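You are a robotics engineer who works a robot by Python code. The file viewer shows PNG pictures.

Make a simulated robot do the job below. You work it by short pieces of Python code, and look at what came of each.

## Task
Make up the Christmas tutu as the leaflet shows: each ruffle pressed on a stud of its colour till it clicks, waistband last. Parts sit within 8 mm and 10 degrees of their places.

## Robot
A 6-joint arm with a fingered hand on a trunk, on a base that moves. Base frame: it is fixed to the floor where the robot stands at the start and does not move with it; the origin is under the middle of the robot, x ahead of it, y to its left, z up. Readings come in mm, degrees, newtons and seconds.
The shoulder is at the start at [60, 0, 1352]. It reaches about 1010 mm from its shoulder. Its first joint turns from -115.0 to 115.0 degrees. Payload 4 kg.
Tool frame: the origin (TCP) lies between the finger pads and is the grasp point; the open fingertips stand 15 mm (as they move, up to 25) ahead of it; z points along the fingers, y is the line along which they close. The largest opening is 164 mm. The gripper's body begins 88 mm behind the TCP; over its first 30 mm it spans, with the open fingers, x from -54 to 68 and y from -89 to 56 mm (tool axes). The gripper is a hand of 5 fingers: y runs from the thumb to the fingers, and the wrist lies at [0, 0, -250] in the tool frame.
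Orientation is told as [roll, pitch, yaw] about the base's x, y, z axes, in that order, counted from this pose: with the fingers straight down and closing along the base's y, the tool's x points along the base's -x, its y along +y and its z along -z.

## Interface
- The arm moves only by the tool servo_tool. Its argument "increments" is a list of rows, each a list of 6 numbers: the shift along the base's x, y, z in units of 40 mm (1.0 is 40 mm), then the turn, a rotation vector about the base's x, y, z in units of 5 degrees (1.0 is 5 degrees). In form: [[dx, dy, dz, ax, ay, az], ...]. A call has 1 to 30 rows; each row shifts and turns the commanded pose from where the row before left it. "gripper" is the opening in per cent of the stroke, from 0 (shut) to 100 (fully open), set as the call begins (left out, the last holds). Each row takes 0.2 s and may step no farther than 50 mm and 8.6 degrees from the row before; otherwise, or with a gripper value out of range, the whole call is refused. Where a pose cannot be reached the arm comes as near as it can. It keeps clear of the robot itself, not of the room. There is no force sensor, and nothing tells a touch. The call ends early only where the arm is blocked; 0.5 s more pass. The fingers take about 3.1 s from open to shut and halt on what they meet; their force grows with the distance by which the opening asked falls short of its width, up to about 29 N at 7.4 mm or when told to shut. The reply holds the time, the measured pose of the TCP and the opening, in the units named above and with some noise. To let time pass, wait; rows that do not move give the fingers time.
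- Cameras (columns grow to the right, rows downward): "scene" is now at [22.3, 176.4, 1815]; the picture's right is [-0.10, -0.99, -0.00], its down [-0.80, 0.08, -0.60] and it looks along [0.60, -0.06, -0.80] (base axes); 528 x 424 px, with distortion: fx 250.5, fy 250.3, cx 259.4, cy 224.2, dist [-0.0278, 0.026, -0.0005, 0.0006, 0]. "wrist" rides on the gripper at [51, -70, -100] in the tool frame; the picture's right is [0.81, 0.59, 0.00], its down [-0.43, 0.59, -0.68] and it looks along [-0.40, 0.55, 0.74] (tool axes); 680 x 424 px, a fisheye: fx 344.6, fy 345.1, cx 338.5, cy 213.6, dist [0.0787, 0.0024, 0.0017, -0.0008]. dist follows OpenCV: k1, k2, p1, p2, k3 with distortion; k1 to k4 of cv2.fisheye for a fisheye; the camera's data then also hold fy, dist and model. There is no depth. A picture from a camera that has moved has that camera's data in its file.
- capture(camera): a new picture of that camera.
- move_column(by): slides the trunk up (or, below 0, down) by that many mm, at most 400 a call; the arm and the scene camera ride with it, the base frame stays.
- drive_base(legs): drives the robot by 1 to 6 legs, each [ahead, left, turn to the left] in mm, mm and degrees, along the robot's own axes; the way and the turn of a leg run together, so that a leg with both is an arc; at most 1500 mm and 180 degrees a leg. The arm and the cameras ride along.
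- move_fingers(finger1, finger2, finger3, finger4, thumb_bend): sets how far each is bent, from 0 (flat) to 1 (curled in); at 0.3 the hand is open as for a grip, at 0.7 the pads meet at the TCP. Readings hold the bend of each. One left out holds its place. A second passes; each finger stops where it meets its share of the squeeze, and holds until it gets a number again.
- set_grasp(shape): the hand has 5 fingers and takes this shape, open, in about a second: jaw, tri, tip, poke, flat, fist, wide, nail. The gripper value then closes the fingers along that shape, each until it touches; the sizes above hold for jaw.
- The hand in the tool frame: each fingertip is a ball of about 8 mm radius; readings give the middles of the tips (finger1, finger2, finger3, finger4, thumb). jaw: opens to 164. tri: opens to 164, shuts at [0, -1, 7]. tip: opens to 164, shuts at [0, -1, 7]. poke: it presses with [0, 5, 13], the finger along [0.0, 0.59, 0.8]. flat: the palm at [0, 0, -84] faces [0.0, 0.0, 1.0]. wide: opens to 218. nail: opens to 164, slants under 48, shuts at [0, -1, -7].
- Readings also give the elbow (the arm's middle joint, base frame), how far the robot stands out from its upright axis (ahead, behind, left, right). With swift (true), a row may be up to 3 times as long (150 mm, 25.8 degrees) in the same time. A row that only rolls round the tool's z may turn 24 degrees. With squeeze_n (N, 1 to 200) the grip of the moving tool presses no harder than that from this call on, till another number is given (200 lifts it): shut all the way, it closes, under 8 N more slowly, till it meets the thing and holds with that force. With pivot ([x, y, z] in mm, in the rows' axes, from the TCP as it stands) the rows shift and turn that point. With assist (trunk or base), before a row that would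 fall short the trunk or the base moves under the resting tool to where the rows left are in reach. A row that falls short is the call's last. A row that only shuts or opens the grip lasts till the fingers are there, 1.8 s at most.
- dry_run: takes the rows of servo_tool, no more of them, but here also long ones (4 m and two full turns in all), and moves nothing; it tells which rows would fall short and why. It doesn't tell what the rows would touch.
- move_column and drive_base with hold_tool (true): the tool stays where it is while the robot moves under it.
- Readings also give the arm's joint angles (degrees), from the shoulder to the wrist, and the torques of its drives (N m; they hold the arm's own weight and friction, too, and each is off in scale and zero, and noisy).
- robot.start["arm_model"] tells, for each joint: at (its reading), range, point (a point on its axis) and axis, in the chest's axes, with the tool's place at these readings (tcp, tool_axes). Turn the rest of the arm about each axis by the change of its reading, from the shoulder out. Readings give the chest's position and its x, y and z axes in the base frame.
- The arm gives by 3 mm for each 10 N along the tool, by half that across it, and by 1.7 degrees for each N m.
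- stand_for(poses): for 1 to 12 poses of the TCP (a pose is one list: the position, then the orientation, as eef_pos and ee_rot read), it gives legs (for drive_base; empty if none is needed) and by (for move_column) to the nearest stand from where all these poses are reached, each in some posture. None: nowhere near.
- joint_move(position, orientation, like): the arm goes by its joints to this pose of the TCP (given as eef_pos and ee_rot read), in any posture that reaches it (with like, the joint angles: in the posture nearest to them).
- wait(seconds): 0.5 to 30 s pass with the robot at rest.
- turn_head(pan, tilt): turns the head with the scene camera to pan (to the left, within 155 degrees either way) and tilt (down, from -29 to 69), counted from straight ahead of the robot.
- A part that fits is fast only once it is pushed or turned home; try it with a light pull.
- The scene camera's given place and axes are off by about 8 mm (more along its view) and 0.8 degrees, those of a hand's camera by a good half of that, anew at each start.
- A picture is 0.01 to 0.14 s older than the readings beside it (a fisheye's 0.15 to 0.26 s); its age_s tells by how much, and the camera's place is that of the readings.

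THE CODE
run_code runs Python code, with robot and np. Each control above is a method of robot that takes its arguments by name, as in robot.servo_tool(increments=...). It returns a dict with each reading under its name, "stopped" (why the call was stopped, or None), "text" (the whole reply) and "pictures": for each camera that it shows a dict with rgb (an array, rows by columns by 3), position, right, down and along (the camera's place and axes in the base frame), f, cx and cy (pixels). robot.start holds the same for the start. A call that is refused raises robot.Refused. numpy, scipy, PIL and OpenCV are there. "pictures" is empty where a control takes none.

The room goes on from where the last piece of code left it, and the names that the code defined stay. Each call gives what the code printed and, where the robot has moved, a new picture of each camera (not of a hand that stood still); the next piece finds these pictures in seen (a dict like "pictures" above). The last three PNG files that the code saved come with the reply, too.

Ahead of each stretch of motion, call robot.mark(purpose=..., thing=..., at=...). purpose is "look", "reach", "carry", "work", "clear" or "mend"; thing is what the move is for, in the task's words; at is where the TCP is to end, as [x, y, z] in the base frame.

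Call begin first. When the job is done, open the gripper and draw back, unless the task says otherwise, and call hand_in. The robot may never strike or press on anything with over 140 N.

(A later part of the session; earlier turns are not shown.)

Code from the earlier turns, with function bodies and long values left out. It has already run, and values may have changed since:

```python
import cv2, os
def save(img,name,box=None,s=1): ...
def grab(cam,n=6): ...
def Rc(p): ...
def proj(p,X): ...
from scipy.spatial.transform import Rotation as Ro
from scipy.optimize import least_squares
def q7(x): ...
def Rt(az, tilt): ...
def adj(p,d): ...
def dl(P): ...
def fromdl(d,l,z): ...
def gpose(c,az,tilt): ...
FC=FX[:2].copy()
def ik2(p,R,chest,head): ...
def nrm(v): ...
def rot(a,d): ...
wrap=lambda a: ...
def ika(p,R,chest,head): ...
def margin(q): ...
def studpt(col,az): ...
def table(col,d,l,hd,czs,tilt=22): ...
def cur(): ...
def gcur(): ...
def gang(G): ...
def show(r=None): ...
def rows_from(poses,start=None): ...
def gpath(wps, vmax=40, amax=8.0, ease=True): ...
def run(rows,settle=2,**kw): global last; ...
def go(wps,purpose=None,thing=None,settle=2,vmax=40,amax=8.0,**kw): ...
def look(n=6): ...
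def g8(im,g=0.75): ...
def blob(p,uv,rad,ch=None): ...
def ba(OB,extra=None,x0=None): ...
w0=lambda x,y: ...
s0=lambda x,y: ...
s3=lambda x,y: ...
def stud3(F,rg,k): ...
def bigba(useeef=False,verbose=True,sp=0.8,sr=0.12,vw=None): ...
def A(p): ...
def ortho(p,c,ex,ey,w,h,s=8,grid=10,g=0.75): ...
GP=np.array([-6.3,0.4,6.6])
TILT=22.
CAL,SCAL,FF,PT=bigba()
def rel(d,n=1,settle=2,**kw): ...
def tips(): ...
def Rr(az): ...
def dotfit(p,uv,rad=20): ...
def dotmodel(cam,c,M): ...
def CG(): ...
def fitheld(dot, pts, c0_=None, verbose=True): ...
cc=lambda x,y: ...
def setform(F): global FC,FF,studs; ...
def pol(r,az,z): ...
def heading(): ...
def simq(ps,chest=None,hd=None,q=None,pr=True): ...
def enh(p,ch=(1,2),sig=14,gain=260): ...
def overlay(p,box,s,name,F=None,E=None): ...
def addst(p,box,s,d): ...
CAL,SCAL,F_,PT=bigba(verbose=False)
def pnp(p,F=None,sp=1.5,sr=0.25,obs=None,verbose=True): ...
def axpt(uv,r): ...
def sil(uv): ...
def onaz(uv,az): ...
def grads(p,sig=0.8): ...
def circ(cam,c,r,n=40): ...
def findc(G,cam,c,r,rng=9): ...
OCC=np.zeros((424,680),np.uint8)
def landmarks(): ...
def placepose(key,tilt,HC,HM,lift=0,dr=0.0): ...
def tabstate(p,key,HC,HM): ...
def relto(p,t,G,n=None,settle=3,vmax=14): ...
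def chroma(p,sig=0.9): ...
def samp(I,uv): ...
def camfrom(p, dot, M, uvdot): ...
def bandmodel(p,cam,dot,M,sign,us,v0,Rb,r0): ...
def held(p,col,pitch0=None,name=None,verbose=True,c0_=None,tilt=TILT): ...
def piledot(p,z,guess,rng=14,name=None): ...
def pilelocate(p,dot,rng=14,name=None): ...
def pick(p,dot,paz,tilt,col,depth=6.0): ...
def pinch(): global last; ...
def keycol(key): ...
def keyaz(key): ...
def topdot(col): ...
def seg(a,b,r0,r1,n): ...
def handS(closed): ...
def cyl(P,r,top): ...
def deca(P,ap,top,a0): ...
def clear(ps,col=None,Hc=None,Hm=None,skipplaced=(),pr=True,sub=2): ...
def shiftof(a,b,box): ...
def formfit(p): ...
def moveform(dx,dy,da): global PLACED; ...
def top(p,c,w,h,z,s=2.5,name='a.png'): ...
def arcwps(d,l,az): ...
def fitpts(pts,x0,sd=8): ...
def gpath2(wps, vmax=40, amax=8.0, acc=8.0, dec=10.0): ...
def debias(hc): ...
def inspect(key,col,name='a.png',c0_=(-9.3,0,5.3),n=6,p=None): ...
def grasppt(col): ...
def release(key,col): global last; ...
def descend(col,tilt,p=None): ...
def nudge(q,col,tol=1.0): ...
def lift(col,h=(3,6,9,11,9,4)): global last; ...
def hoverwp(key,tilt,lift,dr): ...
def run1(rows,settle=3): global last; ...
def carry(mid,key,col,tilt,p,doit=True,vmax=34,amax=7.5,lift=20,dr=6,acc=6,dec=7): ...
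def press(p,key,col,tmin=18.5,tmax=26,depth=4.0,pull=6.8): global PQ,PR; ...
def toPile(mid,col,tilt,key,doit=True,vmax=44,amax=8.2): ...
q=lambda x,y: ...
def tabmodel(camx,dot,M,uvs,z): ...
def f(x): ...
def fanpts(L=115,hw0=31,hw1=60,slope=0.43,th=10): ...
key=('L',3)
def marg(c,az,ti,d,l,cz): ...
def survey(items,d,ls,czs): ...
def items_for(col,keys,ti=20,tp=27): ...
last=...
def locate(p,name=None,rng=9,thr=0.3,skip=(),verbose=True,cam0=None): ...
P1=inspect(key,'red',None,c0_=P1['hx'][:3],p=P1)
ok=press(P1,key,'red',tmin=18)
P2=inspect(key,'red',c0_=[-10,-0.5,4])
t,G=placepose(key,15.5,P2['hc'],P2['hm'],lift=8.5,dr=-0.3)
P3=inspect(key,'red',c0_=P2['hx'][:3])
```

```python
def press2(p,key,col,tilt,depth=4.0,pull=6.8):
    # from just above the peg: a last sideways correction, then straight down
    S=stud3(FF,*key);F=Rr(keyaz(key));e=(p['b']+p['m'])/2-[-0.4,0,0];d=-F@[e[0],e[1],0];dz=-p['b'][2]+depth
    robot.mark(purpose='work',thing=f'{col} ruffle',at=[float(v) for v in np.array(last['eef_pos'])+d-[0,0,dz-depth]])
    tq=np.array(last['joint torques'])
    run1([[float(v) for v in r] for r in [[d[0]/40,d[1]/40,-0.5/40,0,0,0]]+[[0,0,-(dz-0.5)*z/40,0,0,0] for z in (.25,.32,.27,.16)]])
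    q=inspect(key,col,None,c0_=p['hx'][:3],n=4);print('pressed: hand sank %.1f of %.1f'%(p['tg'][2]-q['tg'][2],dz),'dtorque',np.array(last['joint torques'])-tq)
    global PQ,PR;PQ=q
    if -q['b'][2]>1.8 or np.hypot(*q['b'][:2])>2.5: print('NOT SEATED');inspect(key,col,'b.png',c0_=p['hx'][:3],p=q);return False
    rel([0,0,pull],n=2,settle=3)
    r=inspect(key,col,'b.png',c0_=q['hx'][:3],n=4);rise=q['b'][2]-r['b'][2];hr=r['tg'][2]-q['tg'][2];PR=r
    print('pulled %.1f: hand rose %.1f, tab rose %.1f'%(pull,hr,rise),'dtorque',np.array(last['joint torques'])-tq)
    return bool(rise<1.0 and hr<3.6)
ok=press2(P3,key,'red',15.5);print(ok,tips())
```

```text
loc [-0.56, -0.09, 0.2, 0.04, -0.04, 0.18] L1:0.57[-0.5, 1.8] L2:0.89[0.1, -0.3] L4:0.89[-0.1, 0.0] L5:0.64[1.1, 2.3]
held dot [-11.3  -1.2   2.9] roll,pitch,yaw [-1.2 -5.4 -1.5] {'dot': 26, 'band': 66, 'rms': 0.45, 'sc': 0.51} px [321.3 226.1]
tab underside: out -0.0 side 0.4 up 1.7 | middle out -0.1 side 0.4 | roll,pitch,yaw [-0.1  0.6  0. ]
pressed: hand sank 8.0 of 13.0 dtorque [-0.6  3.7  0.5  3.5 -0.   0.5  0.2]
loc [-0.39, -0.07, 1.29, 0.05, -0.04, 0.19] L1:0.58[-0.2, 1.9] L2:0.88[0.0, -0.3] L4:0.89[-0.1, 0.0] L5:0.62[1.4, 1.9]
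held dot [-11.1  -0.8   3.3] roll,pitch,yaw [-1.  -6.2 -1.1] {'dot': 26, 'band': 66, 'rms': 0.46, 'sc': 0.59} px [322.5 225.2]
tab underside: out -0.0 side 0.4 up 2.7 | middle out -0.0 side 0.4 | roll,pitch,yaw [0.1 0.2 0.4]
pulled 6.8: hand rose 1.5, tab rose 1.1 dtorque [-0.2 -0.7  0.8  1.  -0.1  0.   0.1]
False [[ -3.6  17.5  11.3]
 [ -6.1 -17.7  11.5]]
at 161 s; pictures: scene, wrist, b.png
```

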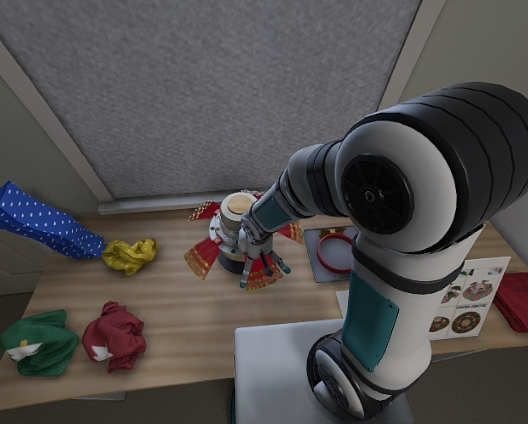

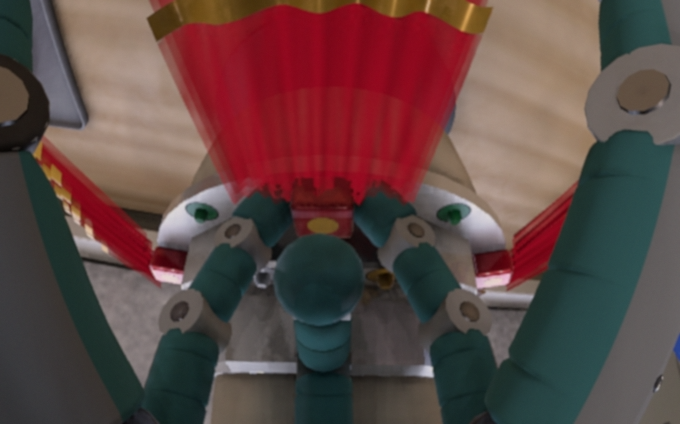

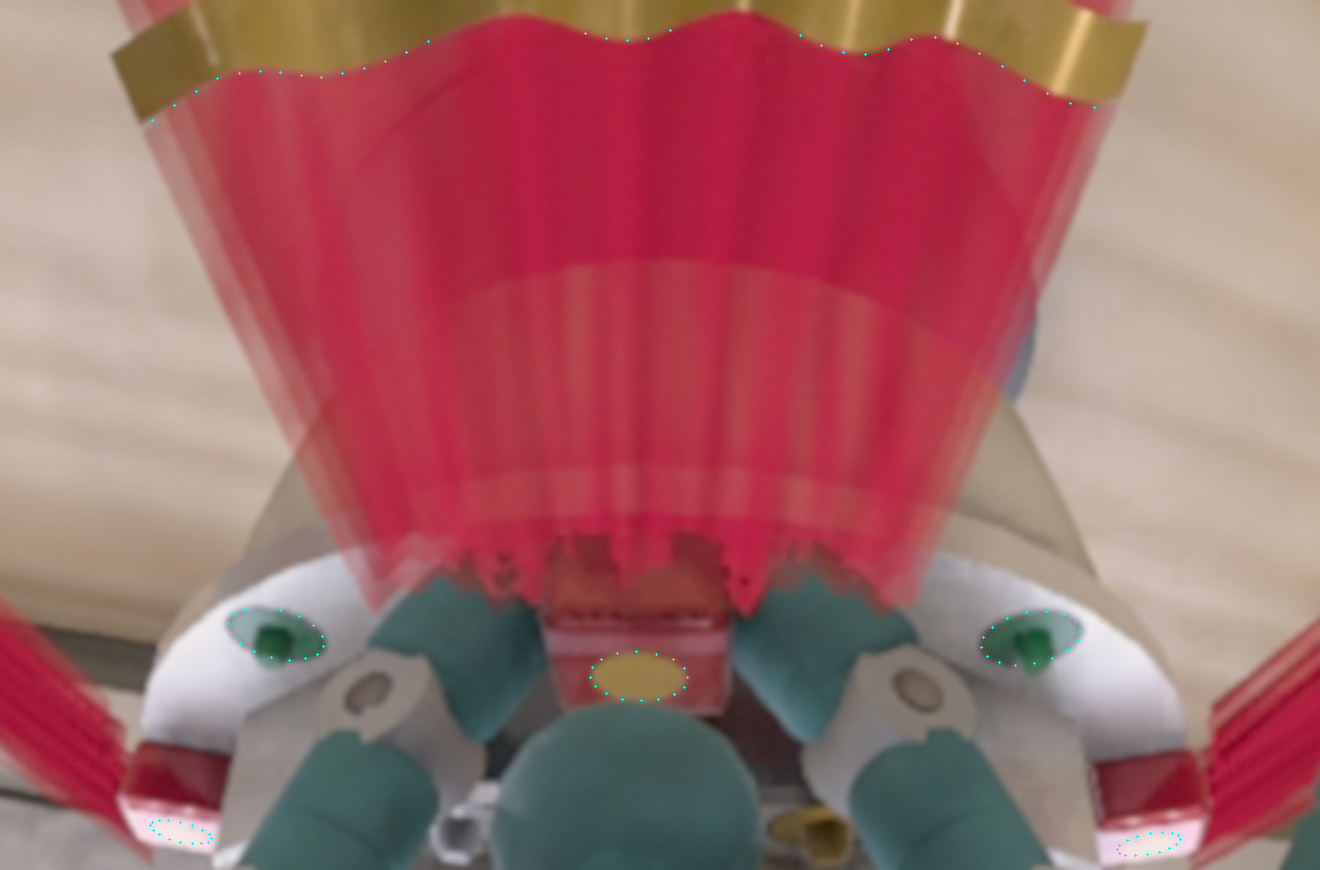

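```python
c,G=gcur();az=keyaz(key)
wps=[(c+[0,0,12],az-1,15.5),(pol(150,az+2,985),az,14),(pol(197,az+6,925),az,10),(pol(200,az+6,840),az,7.5),(pol(197,az+6,800.5),az,7)]
ps=gpath2(wps,vmax=24,amax=5,acc=5,dec=4.5);Q=simq(ps);cl=clear(ps,'red',PR['hc'],PR['hm'])
print(cl['ruffle/form'].round(0),cl['hand/form'].round(0),dl(wps[-1][0]))
```

```text
rows 16 min [-23.9  -0.8 140.2 -10.3  -5.9 -46.9] max [-19.9  35.  151.4  13.6  20.6 -20.6] end [-19.9  35.  144.    2.6  -5.9 -36. ] margin -4.4 maxstep [ 1.   5.4  3.  23.8  3.7 23.8]
clear: hand/form 3@0.5 ruffle/form 3@0.5 of 16
[ 3.  3.  3.  3.  7. 12. 20. 29. 35. 42. 45. 50. 54. 60. 63. 68. 68. 69. 70. 70. 71. 71. 71. 71. 71. 70. 70. 69. 69. 68. 68. 68.] [ 3.  5.  8.  8. 12. 17. 25. 33. 40. 48. 51. 56. 60. 65. 68. 65. 60. 57. 55. 55. 54. 54. 53. 52. 50. 49. 48. 47. 47. 46. 46. 46.] [[749.6 366.  800.5]]
at 161 s; pictures: none, as the robot has not moved
```

```python
import inspect as _insp, types
fn=[k for k,v in globals().items() if isinstance(v,types.FunctionType)]
print(fn)
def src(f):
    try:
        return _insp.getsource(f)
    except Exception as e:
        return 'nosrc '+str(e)
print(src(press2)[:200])
p=grab('wrist','now_w.png') if False else None
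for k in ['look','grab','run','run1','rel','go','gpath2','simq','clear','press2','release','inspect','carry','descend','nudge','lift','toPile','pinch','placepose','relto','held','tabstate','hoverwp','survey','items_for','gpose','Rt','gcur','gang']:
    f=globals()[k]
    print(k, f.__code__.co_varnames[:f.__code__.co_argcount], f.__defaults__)
```

```text
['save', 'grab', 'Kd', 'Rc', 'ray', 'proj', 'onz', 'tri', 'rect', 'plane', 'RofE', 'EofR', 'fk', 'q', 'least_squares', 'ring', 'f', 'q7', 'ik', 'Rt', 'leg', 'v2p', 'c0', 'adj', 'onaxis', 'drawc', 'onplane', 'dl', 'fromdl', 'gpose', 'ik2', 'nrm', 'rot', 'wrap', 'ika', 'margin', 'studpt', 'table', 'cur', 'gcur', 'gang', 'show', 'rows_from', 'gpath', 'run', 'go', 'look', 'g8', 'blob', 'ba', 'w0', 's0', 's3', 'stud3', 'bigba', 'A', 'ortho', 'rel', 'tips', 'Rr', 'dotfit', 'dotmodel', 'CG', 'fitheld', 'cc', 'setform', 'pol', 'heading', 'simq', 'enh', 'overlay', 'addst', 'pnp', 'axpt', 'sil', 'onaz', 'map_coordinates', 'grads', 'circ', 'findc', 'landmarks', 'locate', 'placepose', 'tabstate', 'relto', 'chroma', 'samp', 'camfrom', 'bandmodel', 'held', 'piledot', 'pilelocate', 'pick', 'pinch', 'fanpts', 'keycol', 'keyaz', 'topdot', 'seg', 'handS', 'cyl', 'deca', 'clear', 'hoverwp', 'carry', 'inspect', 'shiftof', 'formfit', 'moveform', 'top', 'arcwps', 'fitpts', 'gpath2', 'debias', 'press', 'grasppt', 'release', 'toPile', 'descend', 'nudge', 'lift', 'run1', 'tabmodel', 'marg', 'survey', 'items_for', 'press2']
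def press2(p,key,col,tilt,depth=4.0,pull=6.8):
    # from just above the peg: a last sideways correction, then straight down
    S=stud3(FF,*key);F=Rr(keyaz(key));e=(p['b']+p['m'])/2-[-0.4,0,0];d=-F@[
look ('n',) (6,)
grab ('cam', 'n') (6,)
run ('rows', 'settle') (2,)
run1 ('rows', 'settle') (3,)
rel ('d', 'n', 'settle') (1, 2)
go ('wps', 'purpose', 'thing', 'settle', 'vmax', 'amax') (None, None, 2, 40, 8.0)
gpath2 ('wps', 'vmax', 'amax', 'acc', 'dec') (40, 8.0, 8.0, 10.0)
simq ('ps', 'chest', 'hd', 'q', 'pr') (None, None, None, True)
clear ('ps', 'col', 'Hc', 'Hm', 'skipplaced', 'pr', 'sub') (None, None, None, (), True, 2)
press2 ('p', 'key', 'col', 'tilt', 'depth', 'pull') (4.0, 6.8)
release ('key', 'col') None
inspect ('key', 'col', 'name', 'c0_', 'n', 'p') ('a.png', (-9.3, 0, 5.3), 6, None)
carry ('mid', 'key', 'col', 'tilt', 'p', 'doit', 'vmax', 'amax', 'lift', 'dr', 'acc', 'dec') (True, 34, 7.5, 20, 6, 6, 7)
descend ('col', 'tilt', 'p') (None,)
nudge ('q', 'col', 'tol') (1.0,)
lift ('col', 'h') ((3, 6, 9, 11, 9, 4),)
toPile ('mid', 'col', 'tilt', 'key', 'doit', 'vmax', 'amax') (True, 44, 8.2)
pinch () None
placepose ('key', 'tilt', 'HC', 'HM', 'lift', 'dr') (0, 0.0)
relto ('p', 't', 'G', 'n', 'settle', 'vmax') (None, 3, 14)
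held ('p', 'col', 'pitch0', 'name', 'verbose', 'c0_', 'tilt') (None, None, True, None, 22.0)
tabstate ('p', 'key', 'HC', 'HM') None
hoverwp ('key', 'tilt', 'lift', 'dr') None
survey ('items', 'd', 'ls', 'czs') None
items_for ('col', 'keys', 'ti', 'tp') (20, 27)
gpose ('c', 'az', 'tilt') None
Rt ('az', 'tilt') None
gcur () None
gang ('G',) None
at 161 s; pictures: none, as the robot has not moved
```

```python
p=inspect(('L',3),'red','a.png',c0_=PR['hx'][:3]);show()
save(g8(p['rgb'],0.7),'b.png')
s=grab('scene',4);save(cv2.resize(g8(s['rgb'],0.8),None,fx=2.5,fy=2.5,interpolation=cv2.INTER_CUBIC),'c.png')
print(last['text'])
```

```text
loc [-0.38, -0.07, 1.3, 0.05, -0.04, 0.19] L1:0.57[-0.2, 2.0] L2:0.88[0.0, -0.3] L4:0.89[-0.1, 0.0] L5:0.62[1.4, 1.8]
held dot [-11.1  -0.8   3.3] roll,pitch,yaw [-1.  -6.2 -1.1] {'dot': 26, 'band': 66, 'rms': 0.46, 'sc': 0.59} px [322.5 225.1]
tab underside: out -0.0 side 0.4 up 2.7 | middle out -0.1 side 0.4 | roll,pitch,yaw [0.1 0.2 0.4]
t 160.7 stop None pinch [759.7 528.3 955.2] az,tilt,roll [-155.9   15.7   -1.3] q [-24.8, 9.4, 0.0, 140.5, -13.9, 15.1, -14.3] bend [0.08, 0.63, 1.0, 0.62, 0.12] open 126.9
time: 160.7
eef_pos: [752.7, 524.8, 959.9]
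ee_rot: [12.1, -10.2, -30.8]
opening: 126.9
shape: fingers
bend: [0.08, 0.63, 1.0, 0.62, 0.12]
fingertips: [[110.0, -35.5, -9.8], [12.1, 13.2, 11.3], [12.6, -17.2, -47.6], [-17.9, -5.5, 11.5], [-0.2, -125.2, -17.3]]
joint angles: [-24.8, 9.4, 0.0, 140.5, -13.9, 15.1, -14.3]
joint torques: [-1.06, -9.63, 0.16, -6.14, 0.21, -0.48, 0.11]
elbow: [491.5, 373.5, 1529.8]
joints allow a turn about the tool's z of: [190.0, -160.0]
trunk travel left (down, up): [-718.0, 272.0]
robot x, y, heading: [349.2, 309.5, 8.2]
stands out: [461.0, 350.0, 308.0, 321.0]
chest position: [351.3, 310.9, 1190.6]
chest axes: [[0.9898, 0.1424, -0.0008], [-0.1424, 0.9898, -0.0013], [0.0006, 0.0014, 1.0]]
head pan, tilt: [-5.8, 53.1]
at 161 s; pictures: a.png, b.png, c.png
```

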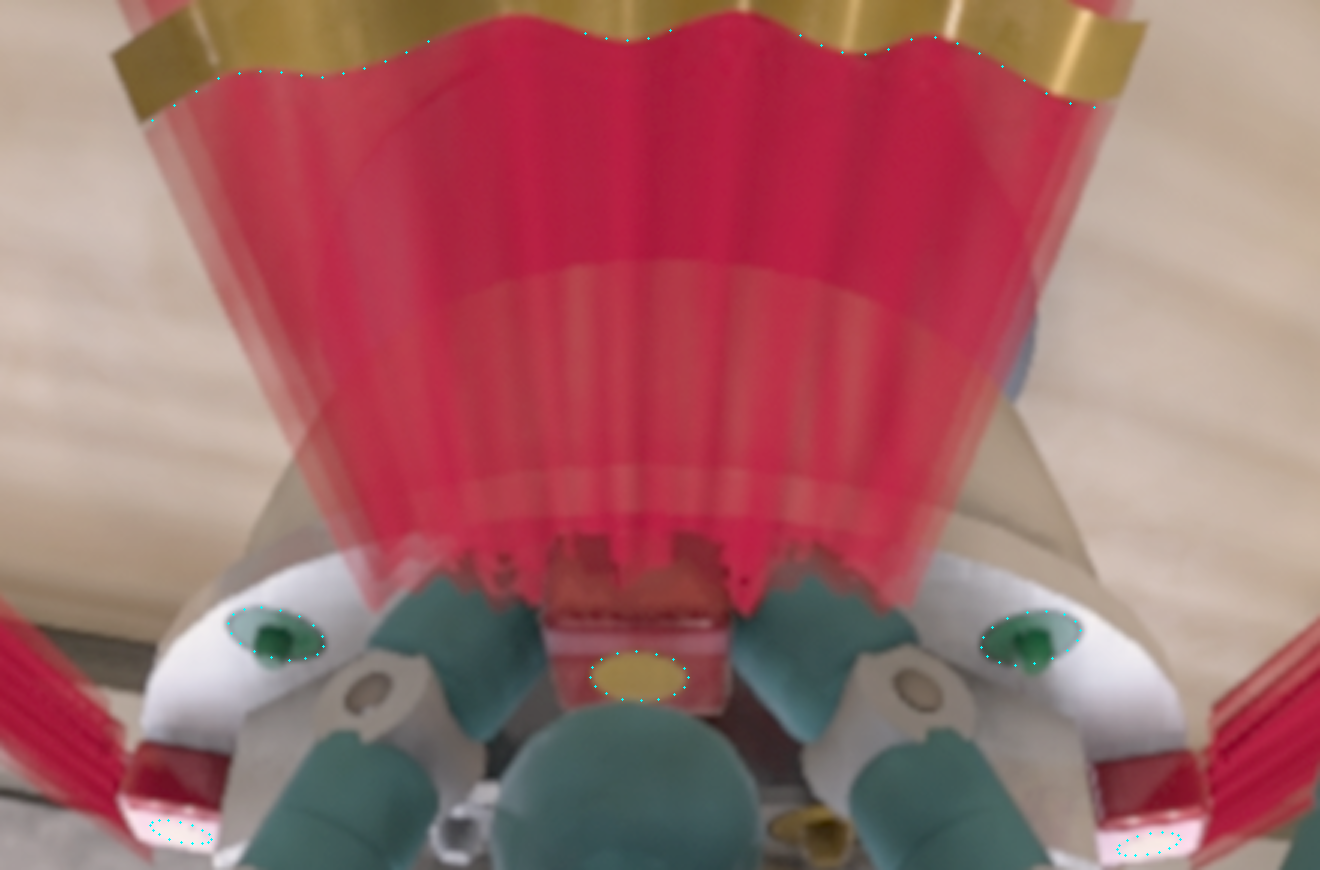

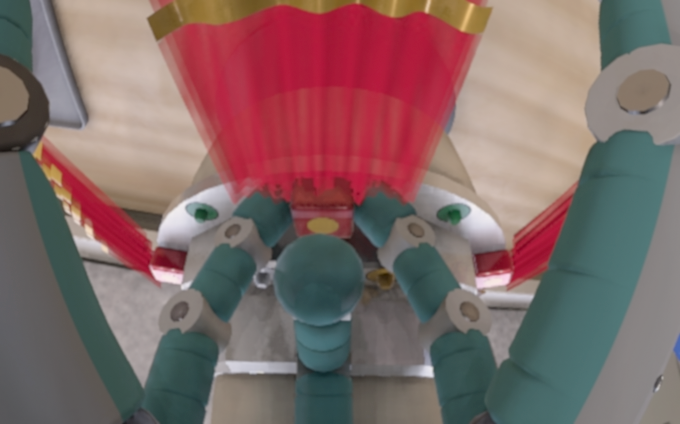

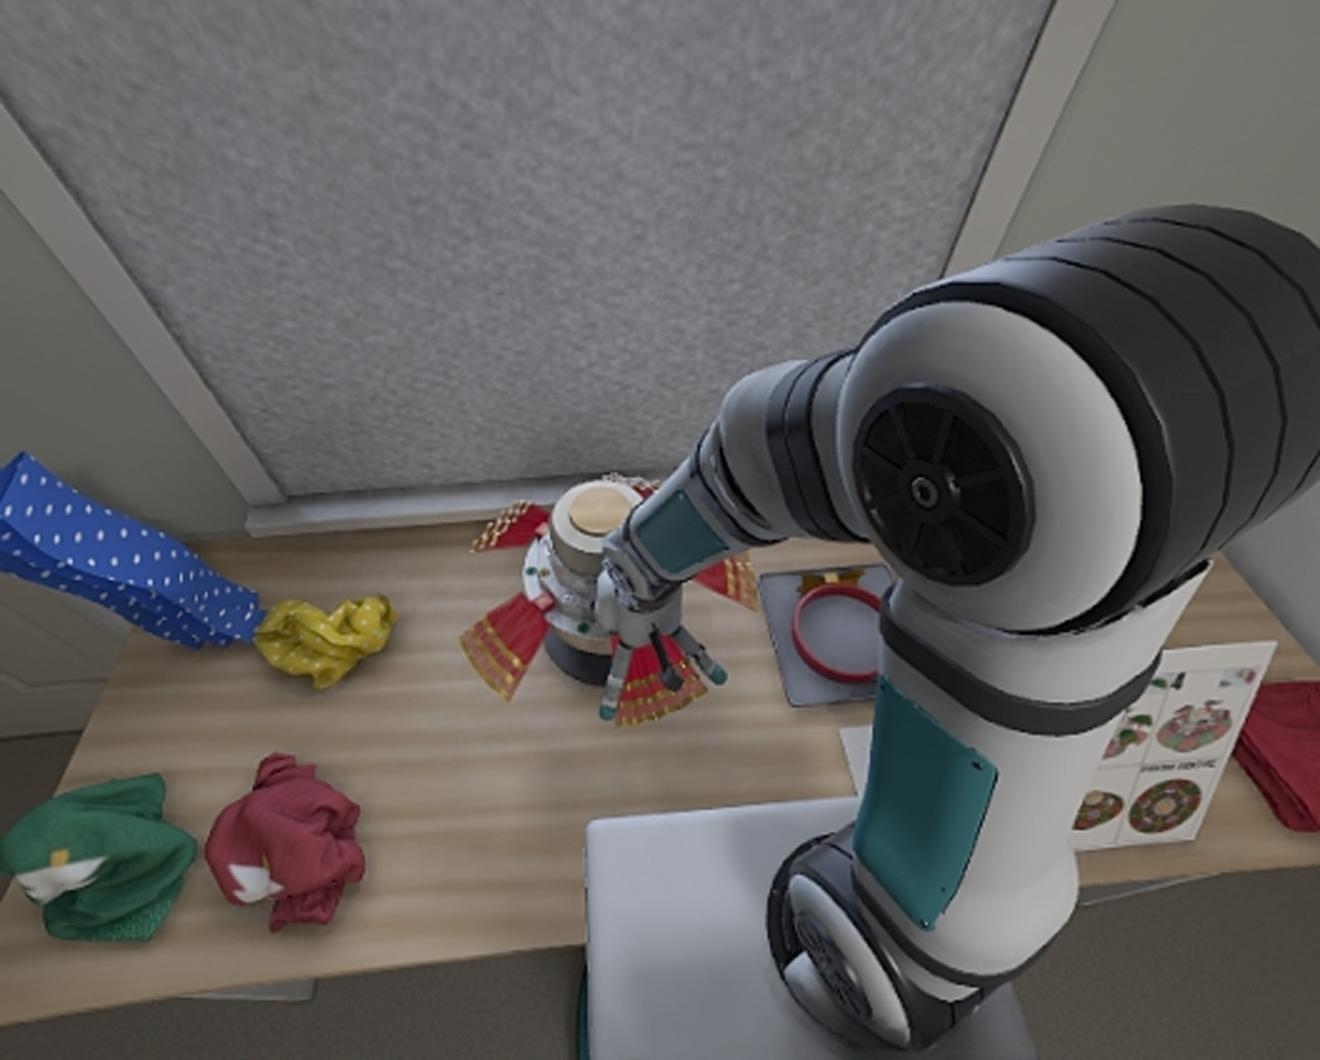

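```python
PR=p
c,G=gcur();az0=keyaz(('L',3))
for a,ha,r in [(190,190,197),(185,185,197),(180,180,197),(180,190,200),(176,185,205),(172,180,210)]:
    wps=[(c+[0,0,12],az0-1,15.5),(pol(140,az0-4,985),az0-3,13),(pol(r-8,a+3,935),ha+2,9),(pol(r+2,a,850),ha,7.5),(pol(r,a,808),ha,7)]
    ps=gpath2(wps,vmax=28,amax=6,acc=6,dec=7);print(a,ha,r,dl(wps[-1][0]));Q=simq(ps);cl=clear(ps,'red',p['hc'],p['hm'])
    print('  later min',{k:round(v[6:].min()) for k,v in cl.items()})
```

```text
190 190 197 [[733.6 437.5 808. ]]
rows 14 min [ -36.1    1.8  140.1 -104.1    3.9  -22.2] max [-23.8  34.2 146.6  -6.3  22.8 101.8] end [ -35.7   34.2  141.  -104.1    4.   101.8] margin 0.4 maxstep [ 3.1  5.4  1.9 25.2  3.8 25.1]
clear: hand/form 3@0.5 ruffle/form 3@0.5 of 14
  later min {'hand/leaflet': 189, 'hand/placed': 86, 'hand/piles': 465, 'hand/form': 28, 'hand/blind': 349, 'ruffle/leaflet': 213, 'ruffle/placed': 95, 'ruffle/piles': 475, 'ruffle/form': 23, 'ruffle/blind': 357}
185 185 197 [[733.8 454.7 808. ]]
rows 14 min [-39.2   2.  139.1 -76.6   4.7 -22.2] max [-23.9  34.7 145.   -6.3  23.1  82.3] end [-38.7  34.7 139.1 -76.6   4.7  82.3] margin 2.0 maxstep [ 3.9  5.3  1.9 15.   3.7 15. ]
clear: hand/form 3@0.5 ruffle/form 3@0.5 of 14
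  later min {'hand/leaflet': 189, 'hand/placed': 72, 'hand/piles': 465, 'hand/form': 29, 'hand/blind': 350, 'ruffle/leaflet': 213, 'ruffle/placed': 96, 'ruffle/piles': 475, 'ruffle/form': 24, 'ruffle/blind': 359}
180 180 197 [[735.5 471.8 808. ]]
rows 15 min [-41.8   1.8 136.7 -56.9   6.3 -22.2] max [-23.8  35.3 144.1  -6.3  23.5  70. ] end [-41.2  35.3 136.7 -56.9   6.3  70. ] margin 2.9 maxstep [ 3.8  5.   1.9  8.9  3.5 12.2]
clear: hand/form 3@0.5 ruffle/form 3@0.5 of 15
  later min {'hand/leaflet': 189, 'hand/placed': 55, 'hand/piles': 465, 'hand/form': 28, 'hand/blind': 349, 'ruffle/leaflet': 213, 'ruffle/placed': 83, 'ruffle/piles': 475, 'ruffle/form': 23, 'ruffle/blind': 358}
180 190 200 [[732.5 472.2 808. ]]
rows 14 min [-41.3   1.9 137.8 -67.4   4.7 -22.2] max [-23.9  35.  144.5  -6.3  23.1  70.1] end [-40.8  35.  137.8 -67.4   4.7  70.1] margin 2.5 maxstep [ 4.5  5.4  2.  12.9  3.7 12.8]
clear: hand/form 3@0.5 ruffle/form 3@0.5 of 14
  later min {'hand/leaflet': 189, 'hand/placed': 60, 'hand/piles': 466, 'hand/form': 30, 'hand/blind': 351, 'ruffle/leaflet': 213, 'ruffle/placed': 88, 'ruffle/piles': 476, 'ruffle/form': 25, 'ruffle/blind': 360}
176 185 205 [[730.1 487.  808. ]]
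rows 15 min [-44.    1.7 136.1 -54.3   6.2 -22.2] max [-23.8  35.5 144.3  -6.3  23.4  64.5] end [-43.4  35.5 136.1 -54.3   6.2  64.5] margin 2.7 maxstep [ 4.7  5.   1.9  8.4  3.4 11.9]
clear: hand/form 3@0.5 ruffle/form 3@0.5 of 15
  later min {'hand/leaflet': 189, 'hand/placed': 49, 'hand/piles': 465, 'hand/form': 28, 'hand/blind': 349, 'ruffle/leaflet': 213, 'ruffle/placed': 76, 'ruffle/piles': 475, 'ruffle/form': 23, 'ruffle/blind': 358}
172 180 210 [[728.8 502.3 808. ]]
rows 15 min [-46.4   1.7 134.1 -44.6   8.  -22.2] max [-23.9  36.1 144.2  -6.3  24.1  62.1] end [-45.8  36.1 134.1 -44.6   8.   62.1] margin 2.8 maxstep [ 5.2  5.   2.   5.9  3.4 13.7]
clear: hand/placed 35@11.5 hand/form 3@0.5 ruffle/form 3@0.5 of 15
  later min {'hand/leaflet': 189, 'hand/placed': 35, 'hand/piles': 466, 'hand/form': 30, 'hand/blind': 351, 'ruffle/leaflet': 213, 'ruffle/placed': 62, 'ruffle/piles': 476, 'ruffle/form': 25, 'ruffle/blind': 359}
at 161 s; pictures: none, as the robot has not moved
```

```python
a,ha,r=173,175,208
wps=[(c+[0,0,12],az0-1,15.5),(pol(142,az0-5,985),az0-4,13),(pol(r-6,a+5,935),ha+3,9),(pol(r+2,a,850),ha,7.5),(pol(r,a,802),ha,7)]
ps=gpath2(wps,vmax=28,amax=6,acc=6,dec=6);Q=simq(ps);cl=clear(ps,'red',p['hc'],p['hm']);print(cl['hand/form'].round(0),cl['ruffle/form'].round(0))
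assert min(margin(x) for x in Q)>1.5
robot.mark(purpose='mend',thing='red ruffle',at=[float(v) for v in ps[-1][0]])
run1(rows_from(ps));show()
q=look(6);hc,hm=held(q,'red',c0_=p['hx'][:3]);save(g8(q['rgb'],0.7),'a.png');print(last['joint torques'])
```

```text
rows 16 min [-46.1   1.3 133.7 -47.2   8.1 -22.2] max [-23.9  37.2 144.4  -6.6  24.3  69.4] end [-45.5  37.2 133.7 -47.2   8.1  69.4] margin 2.6 maxstep [ 4.4  5.   1.9  5.8  3.1 12.8]
clear: hand/placed 36@16.0 hand/form 3@0.5 ruffle/form 3@0.5 of 16
[ 3.  5.  8.  8. 13. 19. 29. 38. 43. 49. 52. 57. 60. 65. 70. 75. 71. 68. 65. 63. 63. 64. 63. 62. 61. 59. 58. 58. 57. 57. 57. 57.] [ 3.  3.  3.  3.  9. 14. 24. 33. 36. 42. 45. 49. 53. 59. 64. 69. 72. 75. 77. 79. 80. 81. 81. 81. 81. 81. 81. 80. 80. 80. 79. 79.]
t 164.6 stop None pinch [652.5 595.1 804.4] az,tilt,roll [175.   7.   0.] q [-45.4, 36.5, 0.0, 134.0, -46.6, 8.2, 68.6] bend [0.08, 0.63, 1.0, 0.62, 0.12] open 126.9
held dot [-11.3  -0.2   3.6] roll,pitch,yaw [-0.6  2.7 -1.5] {'dot': 32, 'band': 66, 'rms': 0.54, 'sc': 0.67} px [324.1 225. ]
[-0.79, -14.79, 0.09, -2.74, 0.25, -0.15, 0.08]
at 165 s; pictures: scene, wrist, a.png
```

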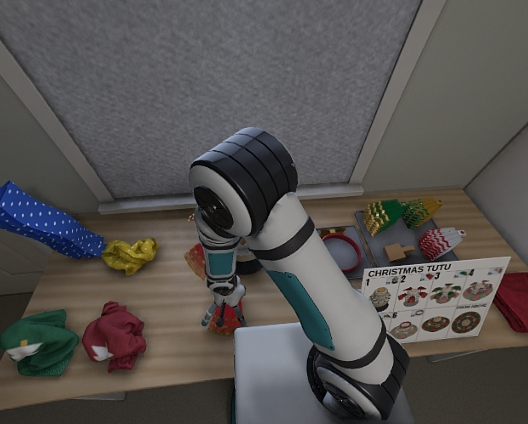

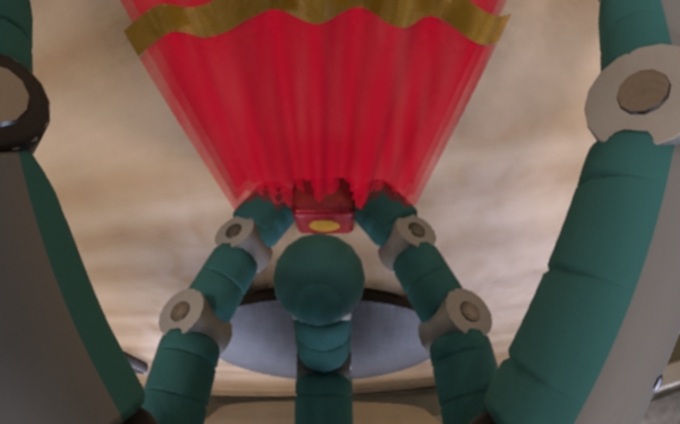

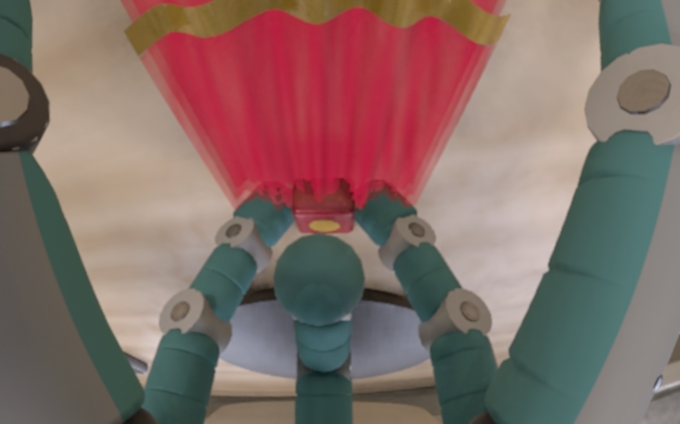

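```python
last=robot.move_fingers(finger2=0.6,finger4=0.6)
q=look(6);hc,hm=held(q,'red',c0_=[-11,-0.2,5.5]);g=hm.T@(GP-debias(hc));print('g',g);show()
im=cv2.resize(g8(q['rgb'],0.65)[0:290,110:550],None,fx=3,fy=3,interpolation=cv2.INTER_CUBIC)
for u in q['hp'][::2]: cv2.circle(im,tuple(int(round(v)) for v in (u-[110,0]+.5)*3-.5),1,(0,255,255),-1)
save(im,'a.png')
```

```text
held dot [-10.7  -0.5  10.1] roll,pitch,yaw [-0.2  5.4 -1. ] {'dot': 32, 'band': 66, 'rms': 0.65, 'sc': 0.53} px [323.6 212.7]
g [ 4.5  0.9 -0.7]
t 165.9 stop None pinch [652.6 595.2 804.5] az,tilt,roll [175.   7.   0.] q [-45.4, 36.5, 0.0, 134.0, -46.7, 8.2, 68.8] bend [0.08, 0.6, 1.0, 0.58, 0.12] open 126.9
at 166 s; pictures: scene, wrist, a.png
```

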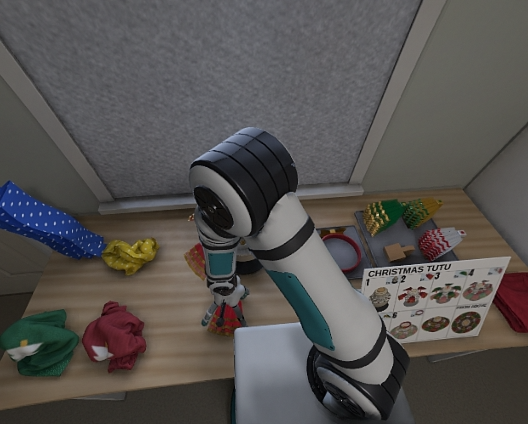

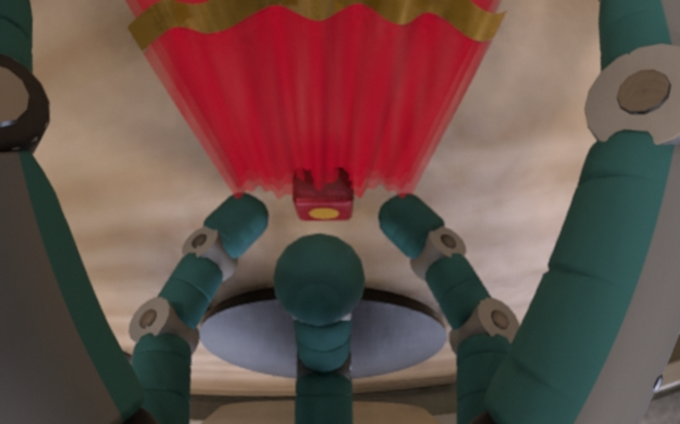

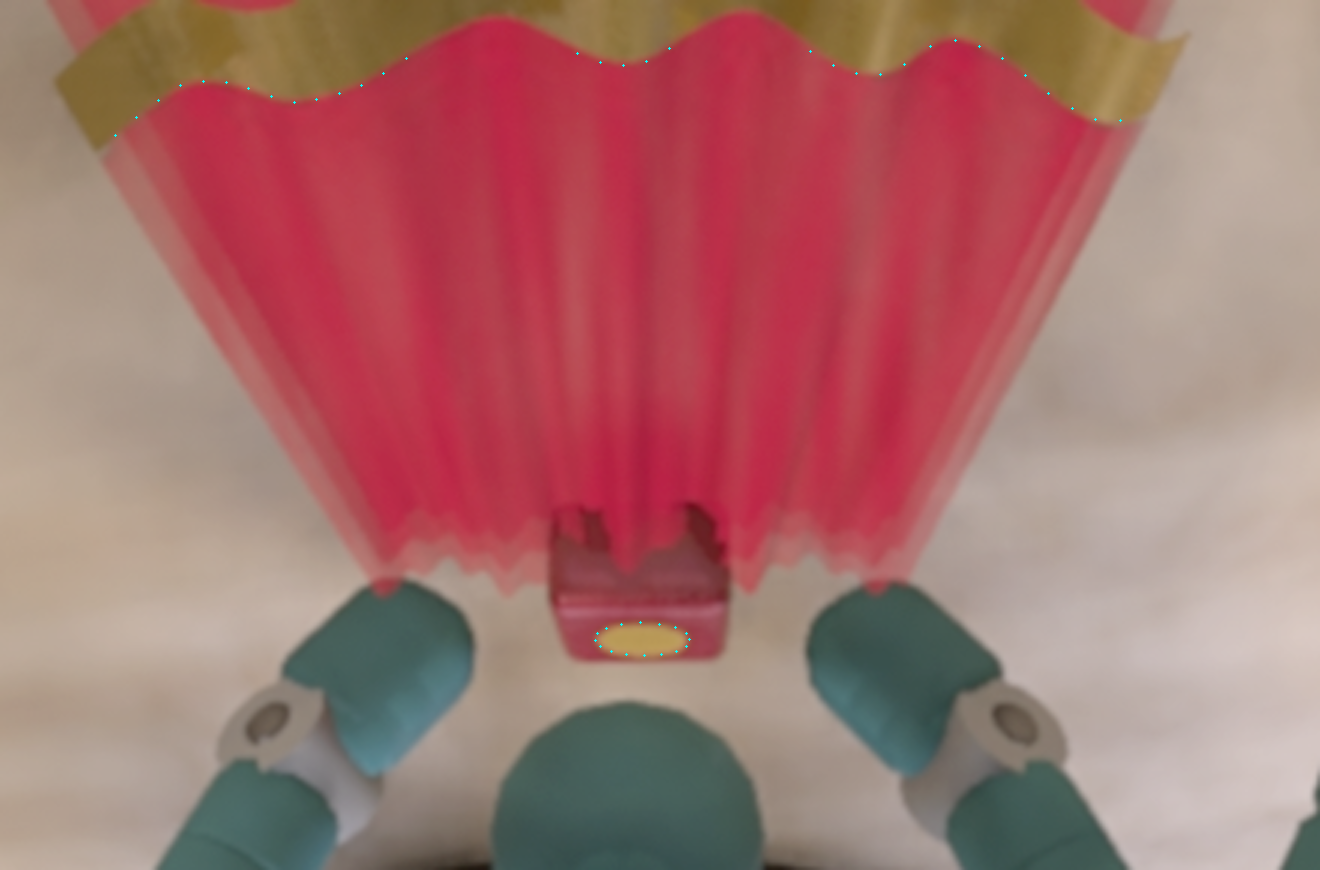

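```python
c,G=gcur();d=G@hm@(np.array([3.0,0.3,5.3])-g);print(d)
for ti in (16,18,20,22):
    print(ti,[round(marg(*hoverwp(('L',3),ti,l_,dr),392,256,1191)[0],1) for l_,dr in((0,0),(8.5,0),(22,6),(30,25))])
robot.mark(purpose='mend',thing='red ruffle',at=[float(v) for v in np.array(last['eef_pos'])+d])
rel(d,n=1,settle=2)
pinch();last=robot.wait(seconds=0.5)
q=look(4);hc,hm=held(q,'red',c0_=[-10.5,0,4.5]);show()
```

```text
[-0.7 -0.5 -6.2]
16 [6.6, 6.7, 5.8, 2.8]
18 [5.2, 5.2, 4.4, 1.4]
20 [3.7, 3.8, 2.9, -0.1]
22 [2.4, 2.4, 1.5, -1.5]
pinch [[-4.6, 17.9, 11.2], [-5.5, -17.9, 11.1]] [0.08, 0.63, 1.0, 0.63, 0.12]
held dot [-11.1  -0.1   4.8] roll,pitch,yaw [-0.1  5.4 -0.8] {'dot': 32, 'band': 66, 'rms': 0.76, 'sc': 0.52} px [324.3 222.5]
t 168.4 stop None pinch [653.2 595.5 797.9] az,tilt,roll [175.1   7.1  -0.1] q [-45.6, 37.5, 0.0, 133.8, -51.7, 7.7, 74.1] bend [0.08, 0.63, 1.0, 0.63, 0.12] open 126.9
at 168 s; pictures: scene, wrist
```

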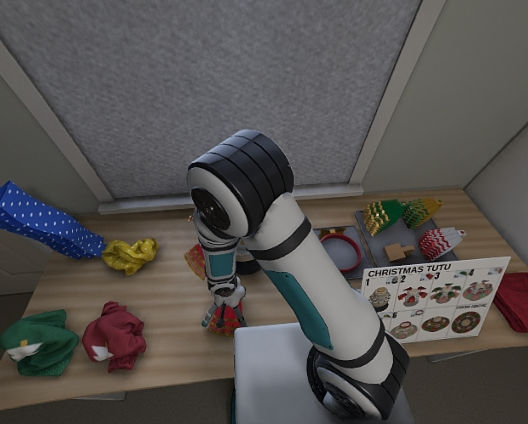

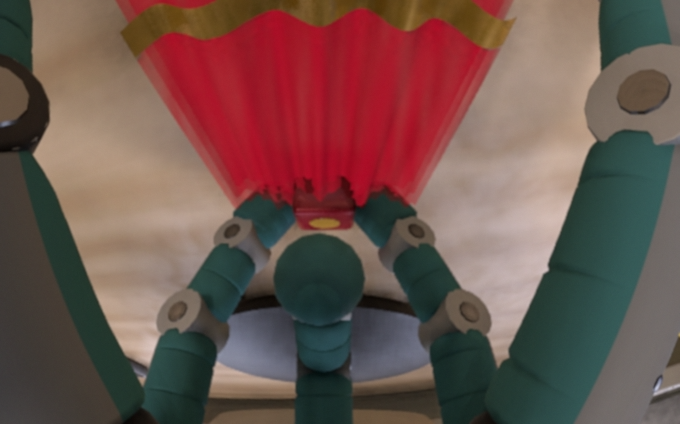

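```python
def contact(p):
    x=p['hx'];M=Rt(0,TILT).T@Rr(0)@Ro.from_rotvec(np.radians(x[3:])).as_matrix()
    C=tips().mean(0);k=M.T@(C-x[:3]);print('fingertip middles on the tab: out %.1f side %.1f down %.1f; level at tilt %.1f'%(*k,TILT+x[4]));return k
contact(PR);contact(q)
robot.mark(purpose='mend',thing='red ruffle',at=[float(v) for v in np.array(last['eef_pos'])+[0,0,48]])
run([[0,0,z/40,0,0,0] for z in (3,6,10,13,11,5)],3)
p=look(4);hc,hm=held(p,'red',c0_=[-9.8,0,5.3]);p['hc'],p['hm']=debias(hc),hm;contact(p);show()
```

```text
fingertip middles on the tab: out 4.1 side 1.0 down 8.8; level at tilt 15.8
fingertip middles on the tab: out 2.9 side 0.5 down 8.1; level at tilt 27.4
held dot [-9.9  0.1  5.4] roll,pitch,yaw [ 0.9 -0.  -1.5] {'dot': 32, 'band': 66, 'rms': 0.42, 'sc': 0.83} px [324.7 219.3]
fingertip middles on the tab: out 3.5 side -0.2 down 7.8; level at tilt 22.0
t 170.2 stop None pinch [654.1 595.  845.2] az,tilt,roll [175.1   6.9  -0. ] q [-45.4, 28.7, 0.0, 136.5, -28.8, 12.5, 50.6] bend [0.08, 0.63, 1.0, 0.63, 0.12] open 126.9
at 170 s; pictures: scene, wrist
```

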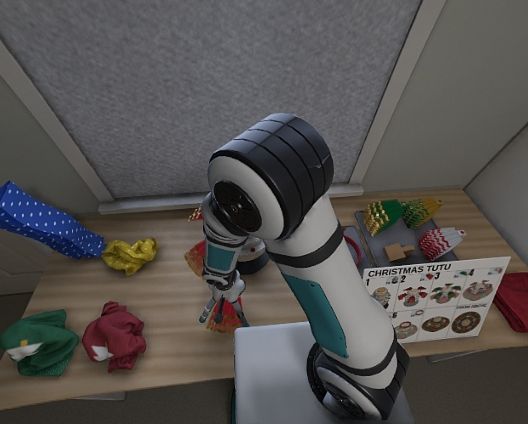

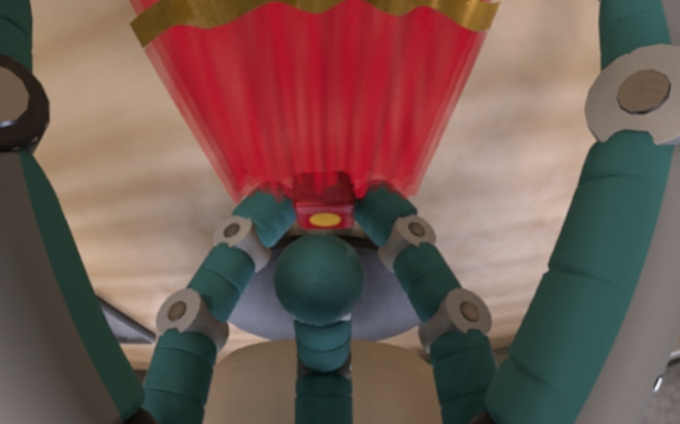

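```python
key=('L',3)
mid=[(pol(204,176,905),177,9.5),(pol(180,186,968),187,13.5),(pol(135,200,988),201,17.5)]
carry(mid,key,'red',20,p,doit=False,lift=18,dr=5,vmax=30)
p=carry(mid,key,'red',20,p,lift=18,dr=5,vmax=30)
contact(p)
```

```text
rows 13 min [-45.2   0.4 136.2 -27.8  11.2 -20.1] max [-23.3  28.7 146.1 -10.4  22.6  49. ] end [-23.3   5.1 144.  -10.4  11.2 -20.1] margin 0.9 maxstep [ 5.3  5.1  1.8  4.4  3.2 14.5]
clear: hand/placed 36@1.5 hand/form 12@13.0 ruffle/form 7@13.0 of 13
rows 13 min [-45.2   0.4 136.2 -27.8  11.2 -20.1] max [-23.3  28.7 146.1 -10.4  22.6  49. ] end [-23.3   5.1 144.  -10.4  11.2 -20.1] margin 0.9 maxstep [ 5.3  5.1  1.8  4.4  3.2 14.5]
clear: hand/placed 36@1.5 hand/form 12@13.0 ruffle/form 7@13.0 of 13
t 173.5 stop None pinch [755.3 523.5 974.2] az,tilt,roll [-154.8   20.    -0.1] q [-24.1, 4.5, 0.0, 144.5, -12.9, 11.4, -16.7] bend [0.08, 0.63, 1.0, 0.63, 0.12] open 126.9
loc [-0.75, -0.25, 1.28, 0.12, -0.01, 0.04] L1:0.60[1.5, 1.2] L2:0.87[-0.3, -0.2] L3:0.63[0.2, -0.2] L4:0.87[0.2, 0.0] L5:0.57[-1.5, 2.0]
held dot [-9.9  0.   5.4] roll,pitch,yaw [ 0.6 -0.2 -1.8] {'dot': 32, 'band': 65, 'rms': 0.31, 'sc': 0.72} px [324.6 219.3]
tab underside: out 6.2 side -0.4 up 17.6 | middle out 6.0 side -0.3 | roll,pitch,yaw [ 0.6  1.9 -1.6]
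fingertip middles on the tab: out 3.5 side -0.1 down 7.8; level at tilt 21.8
at 174 s; pictures: scene, wrist, a.png
```

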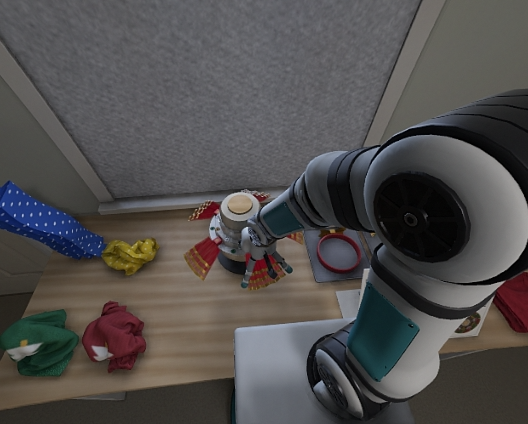

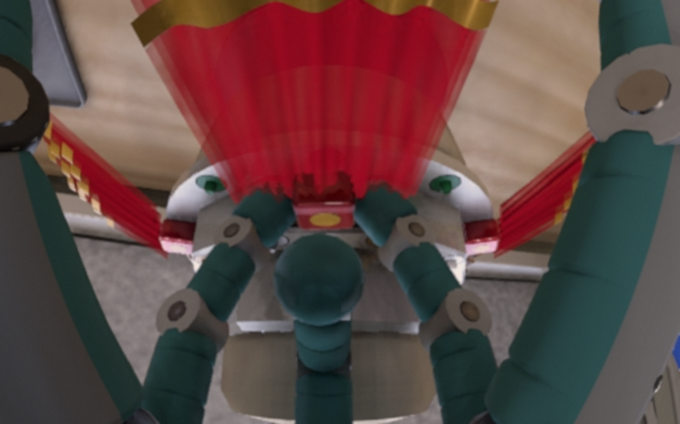

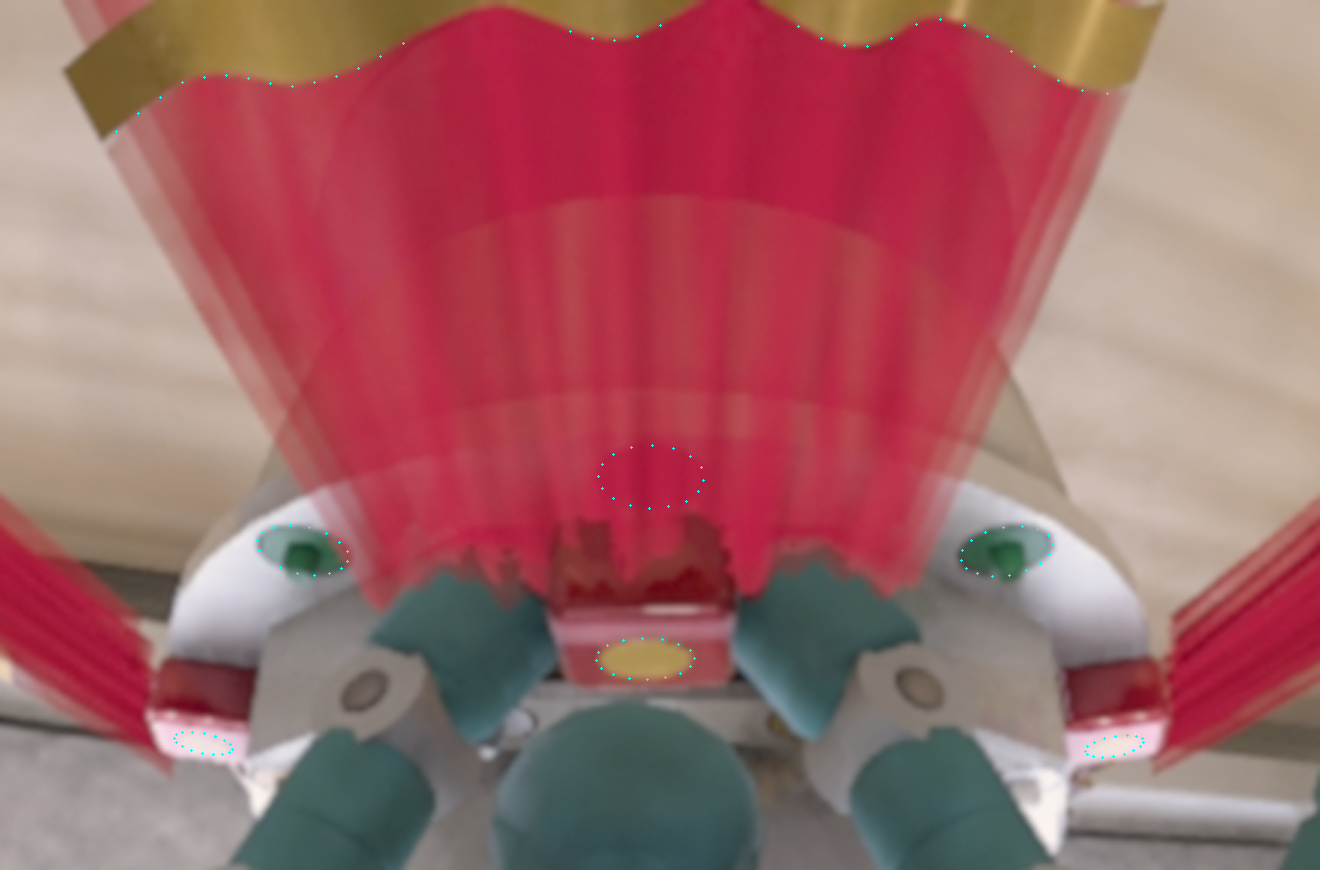

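```python
def near(p,key,col,tilt,lift=8.3):
    t,G=placepose(key,tilt,p['hc'],p['hm'],lift,-0.3)
    relto(p,t,G,n=2,settle=3);return inspect(key,col,'a.png',c0_=p['hx'][:3])
p=near(p,key,'red',20.5);show()
```

```text
loc [-0.03, -0.06, 1.41, 0.07, -0.11, 0.22] L1:0.57[1.2, 1.7] L2:0.89[-0.2, -0.2] L4:0.90[-0.1, -0.0] L5:0.61[1.8, 1.5]
held dot [-9.9  0.   5.4] roll,pitch,yaw [ 0.5 -0.2 -1.8] {'dot': 32, 'band': 65, 'rms': 0.35, 'sc': 0.69} px [324.6 219.3]
tab underside: out 0.2 side 0.0 up 8.5 | middle out 0.0 side 0.0 | roll,pitch,yaw [-0.1  1.5 -0.1]
t 174.6 stop None pinch [759.8 525.7 964.5] az,tilt,roll [-156.2   20.1    0.5] q [-23.9, 6.8, 0.0, 143.7, -14.1, 9.5, -14.2] bend [0.08, 0.63, 1.0, 0.63, 0.12] open 126.9
at 175 s; pictures: scene, wrist, a.png
```

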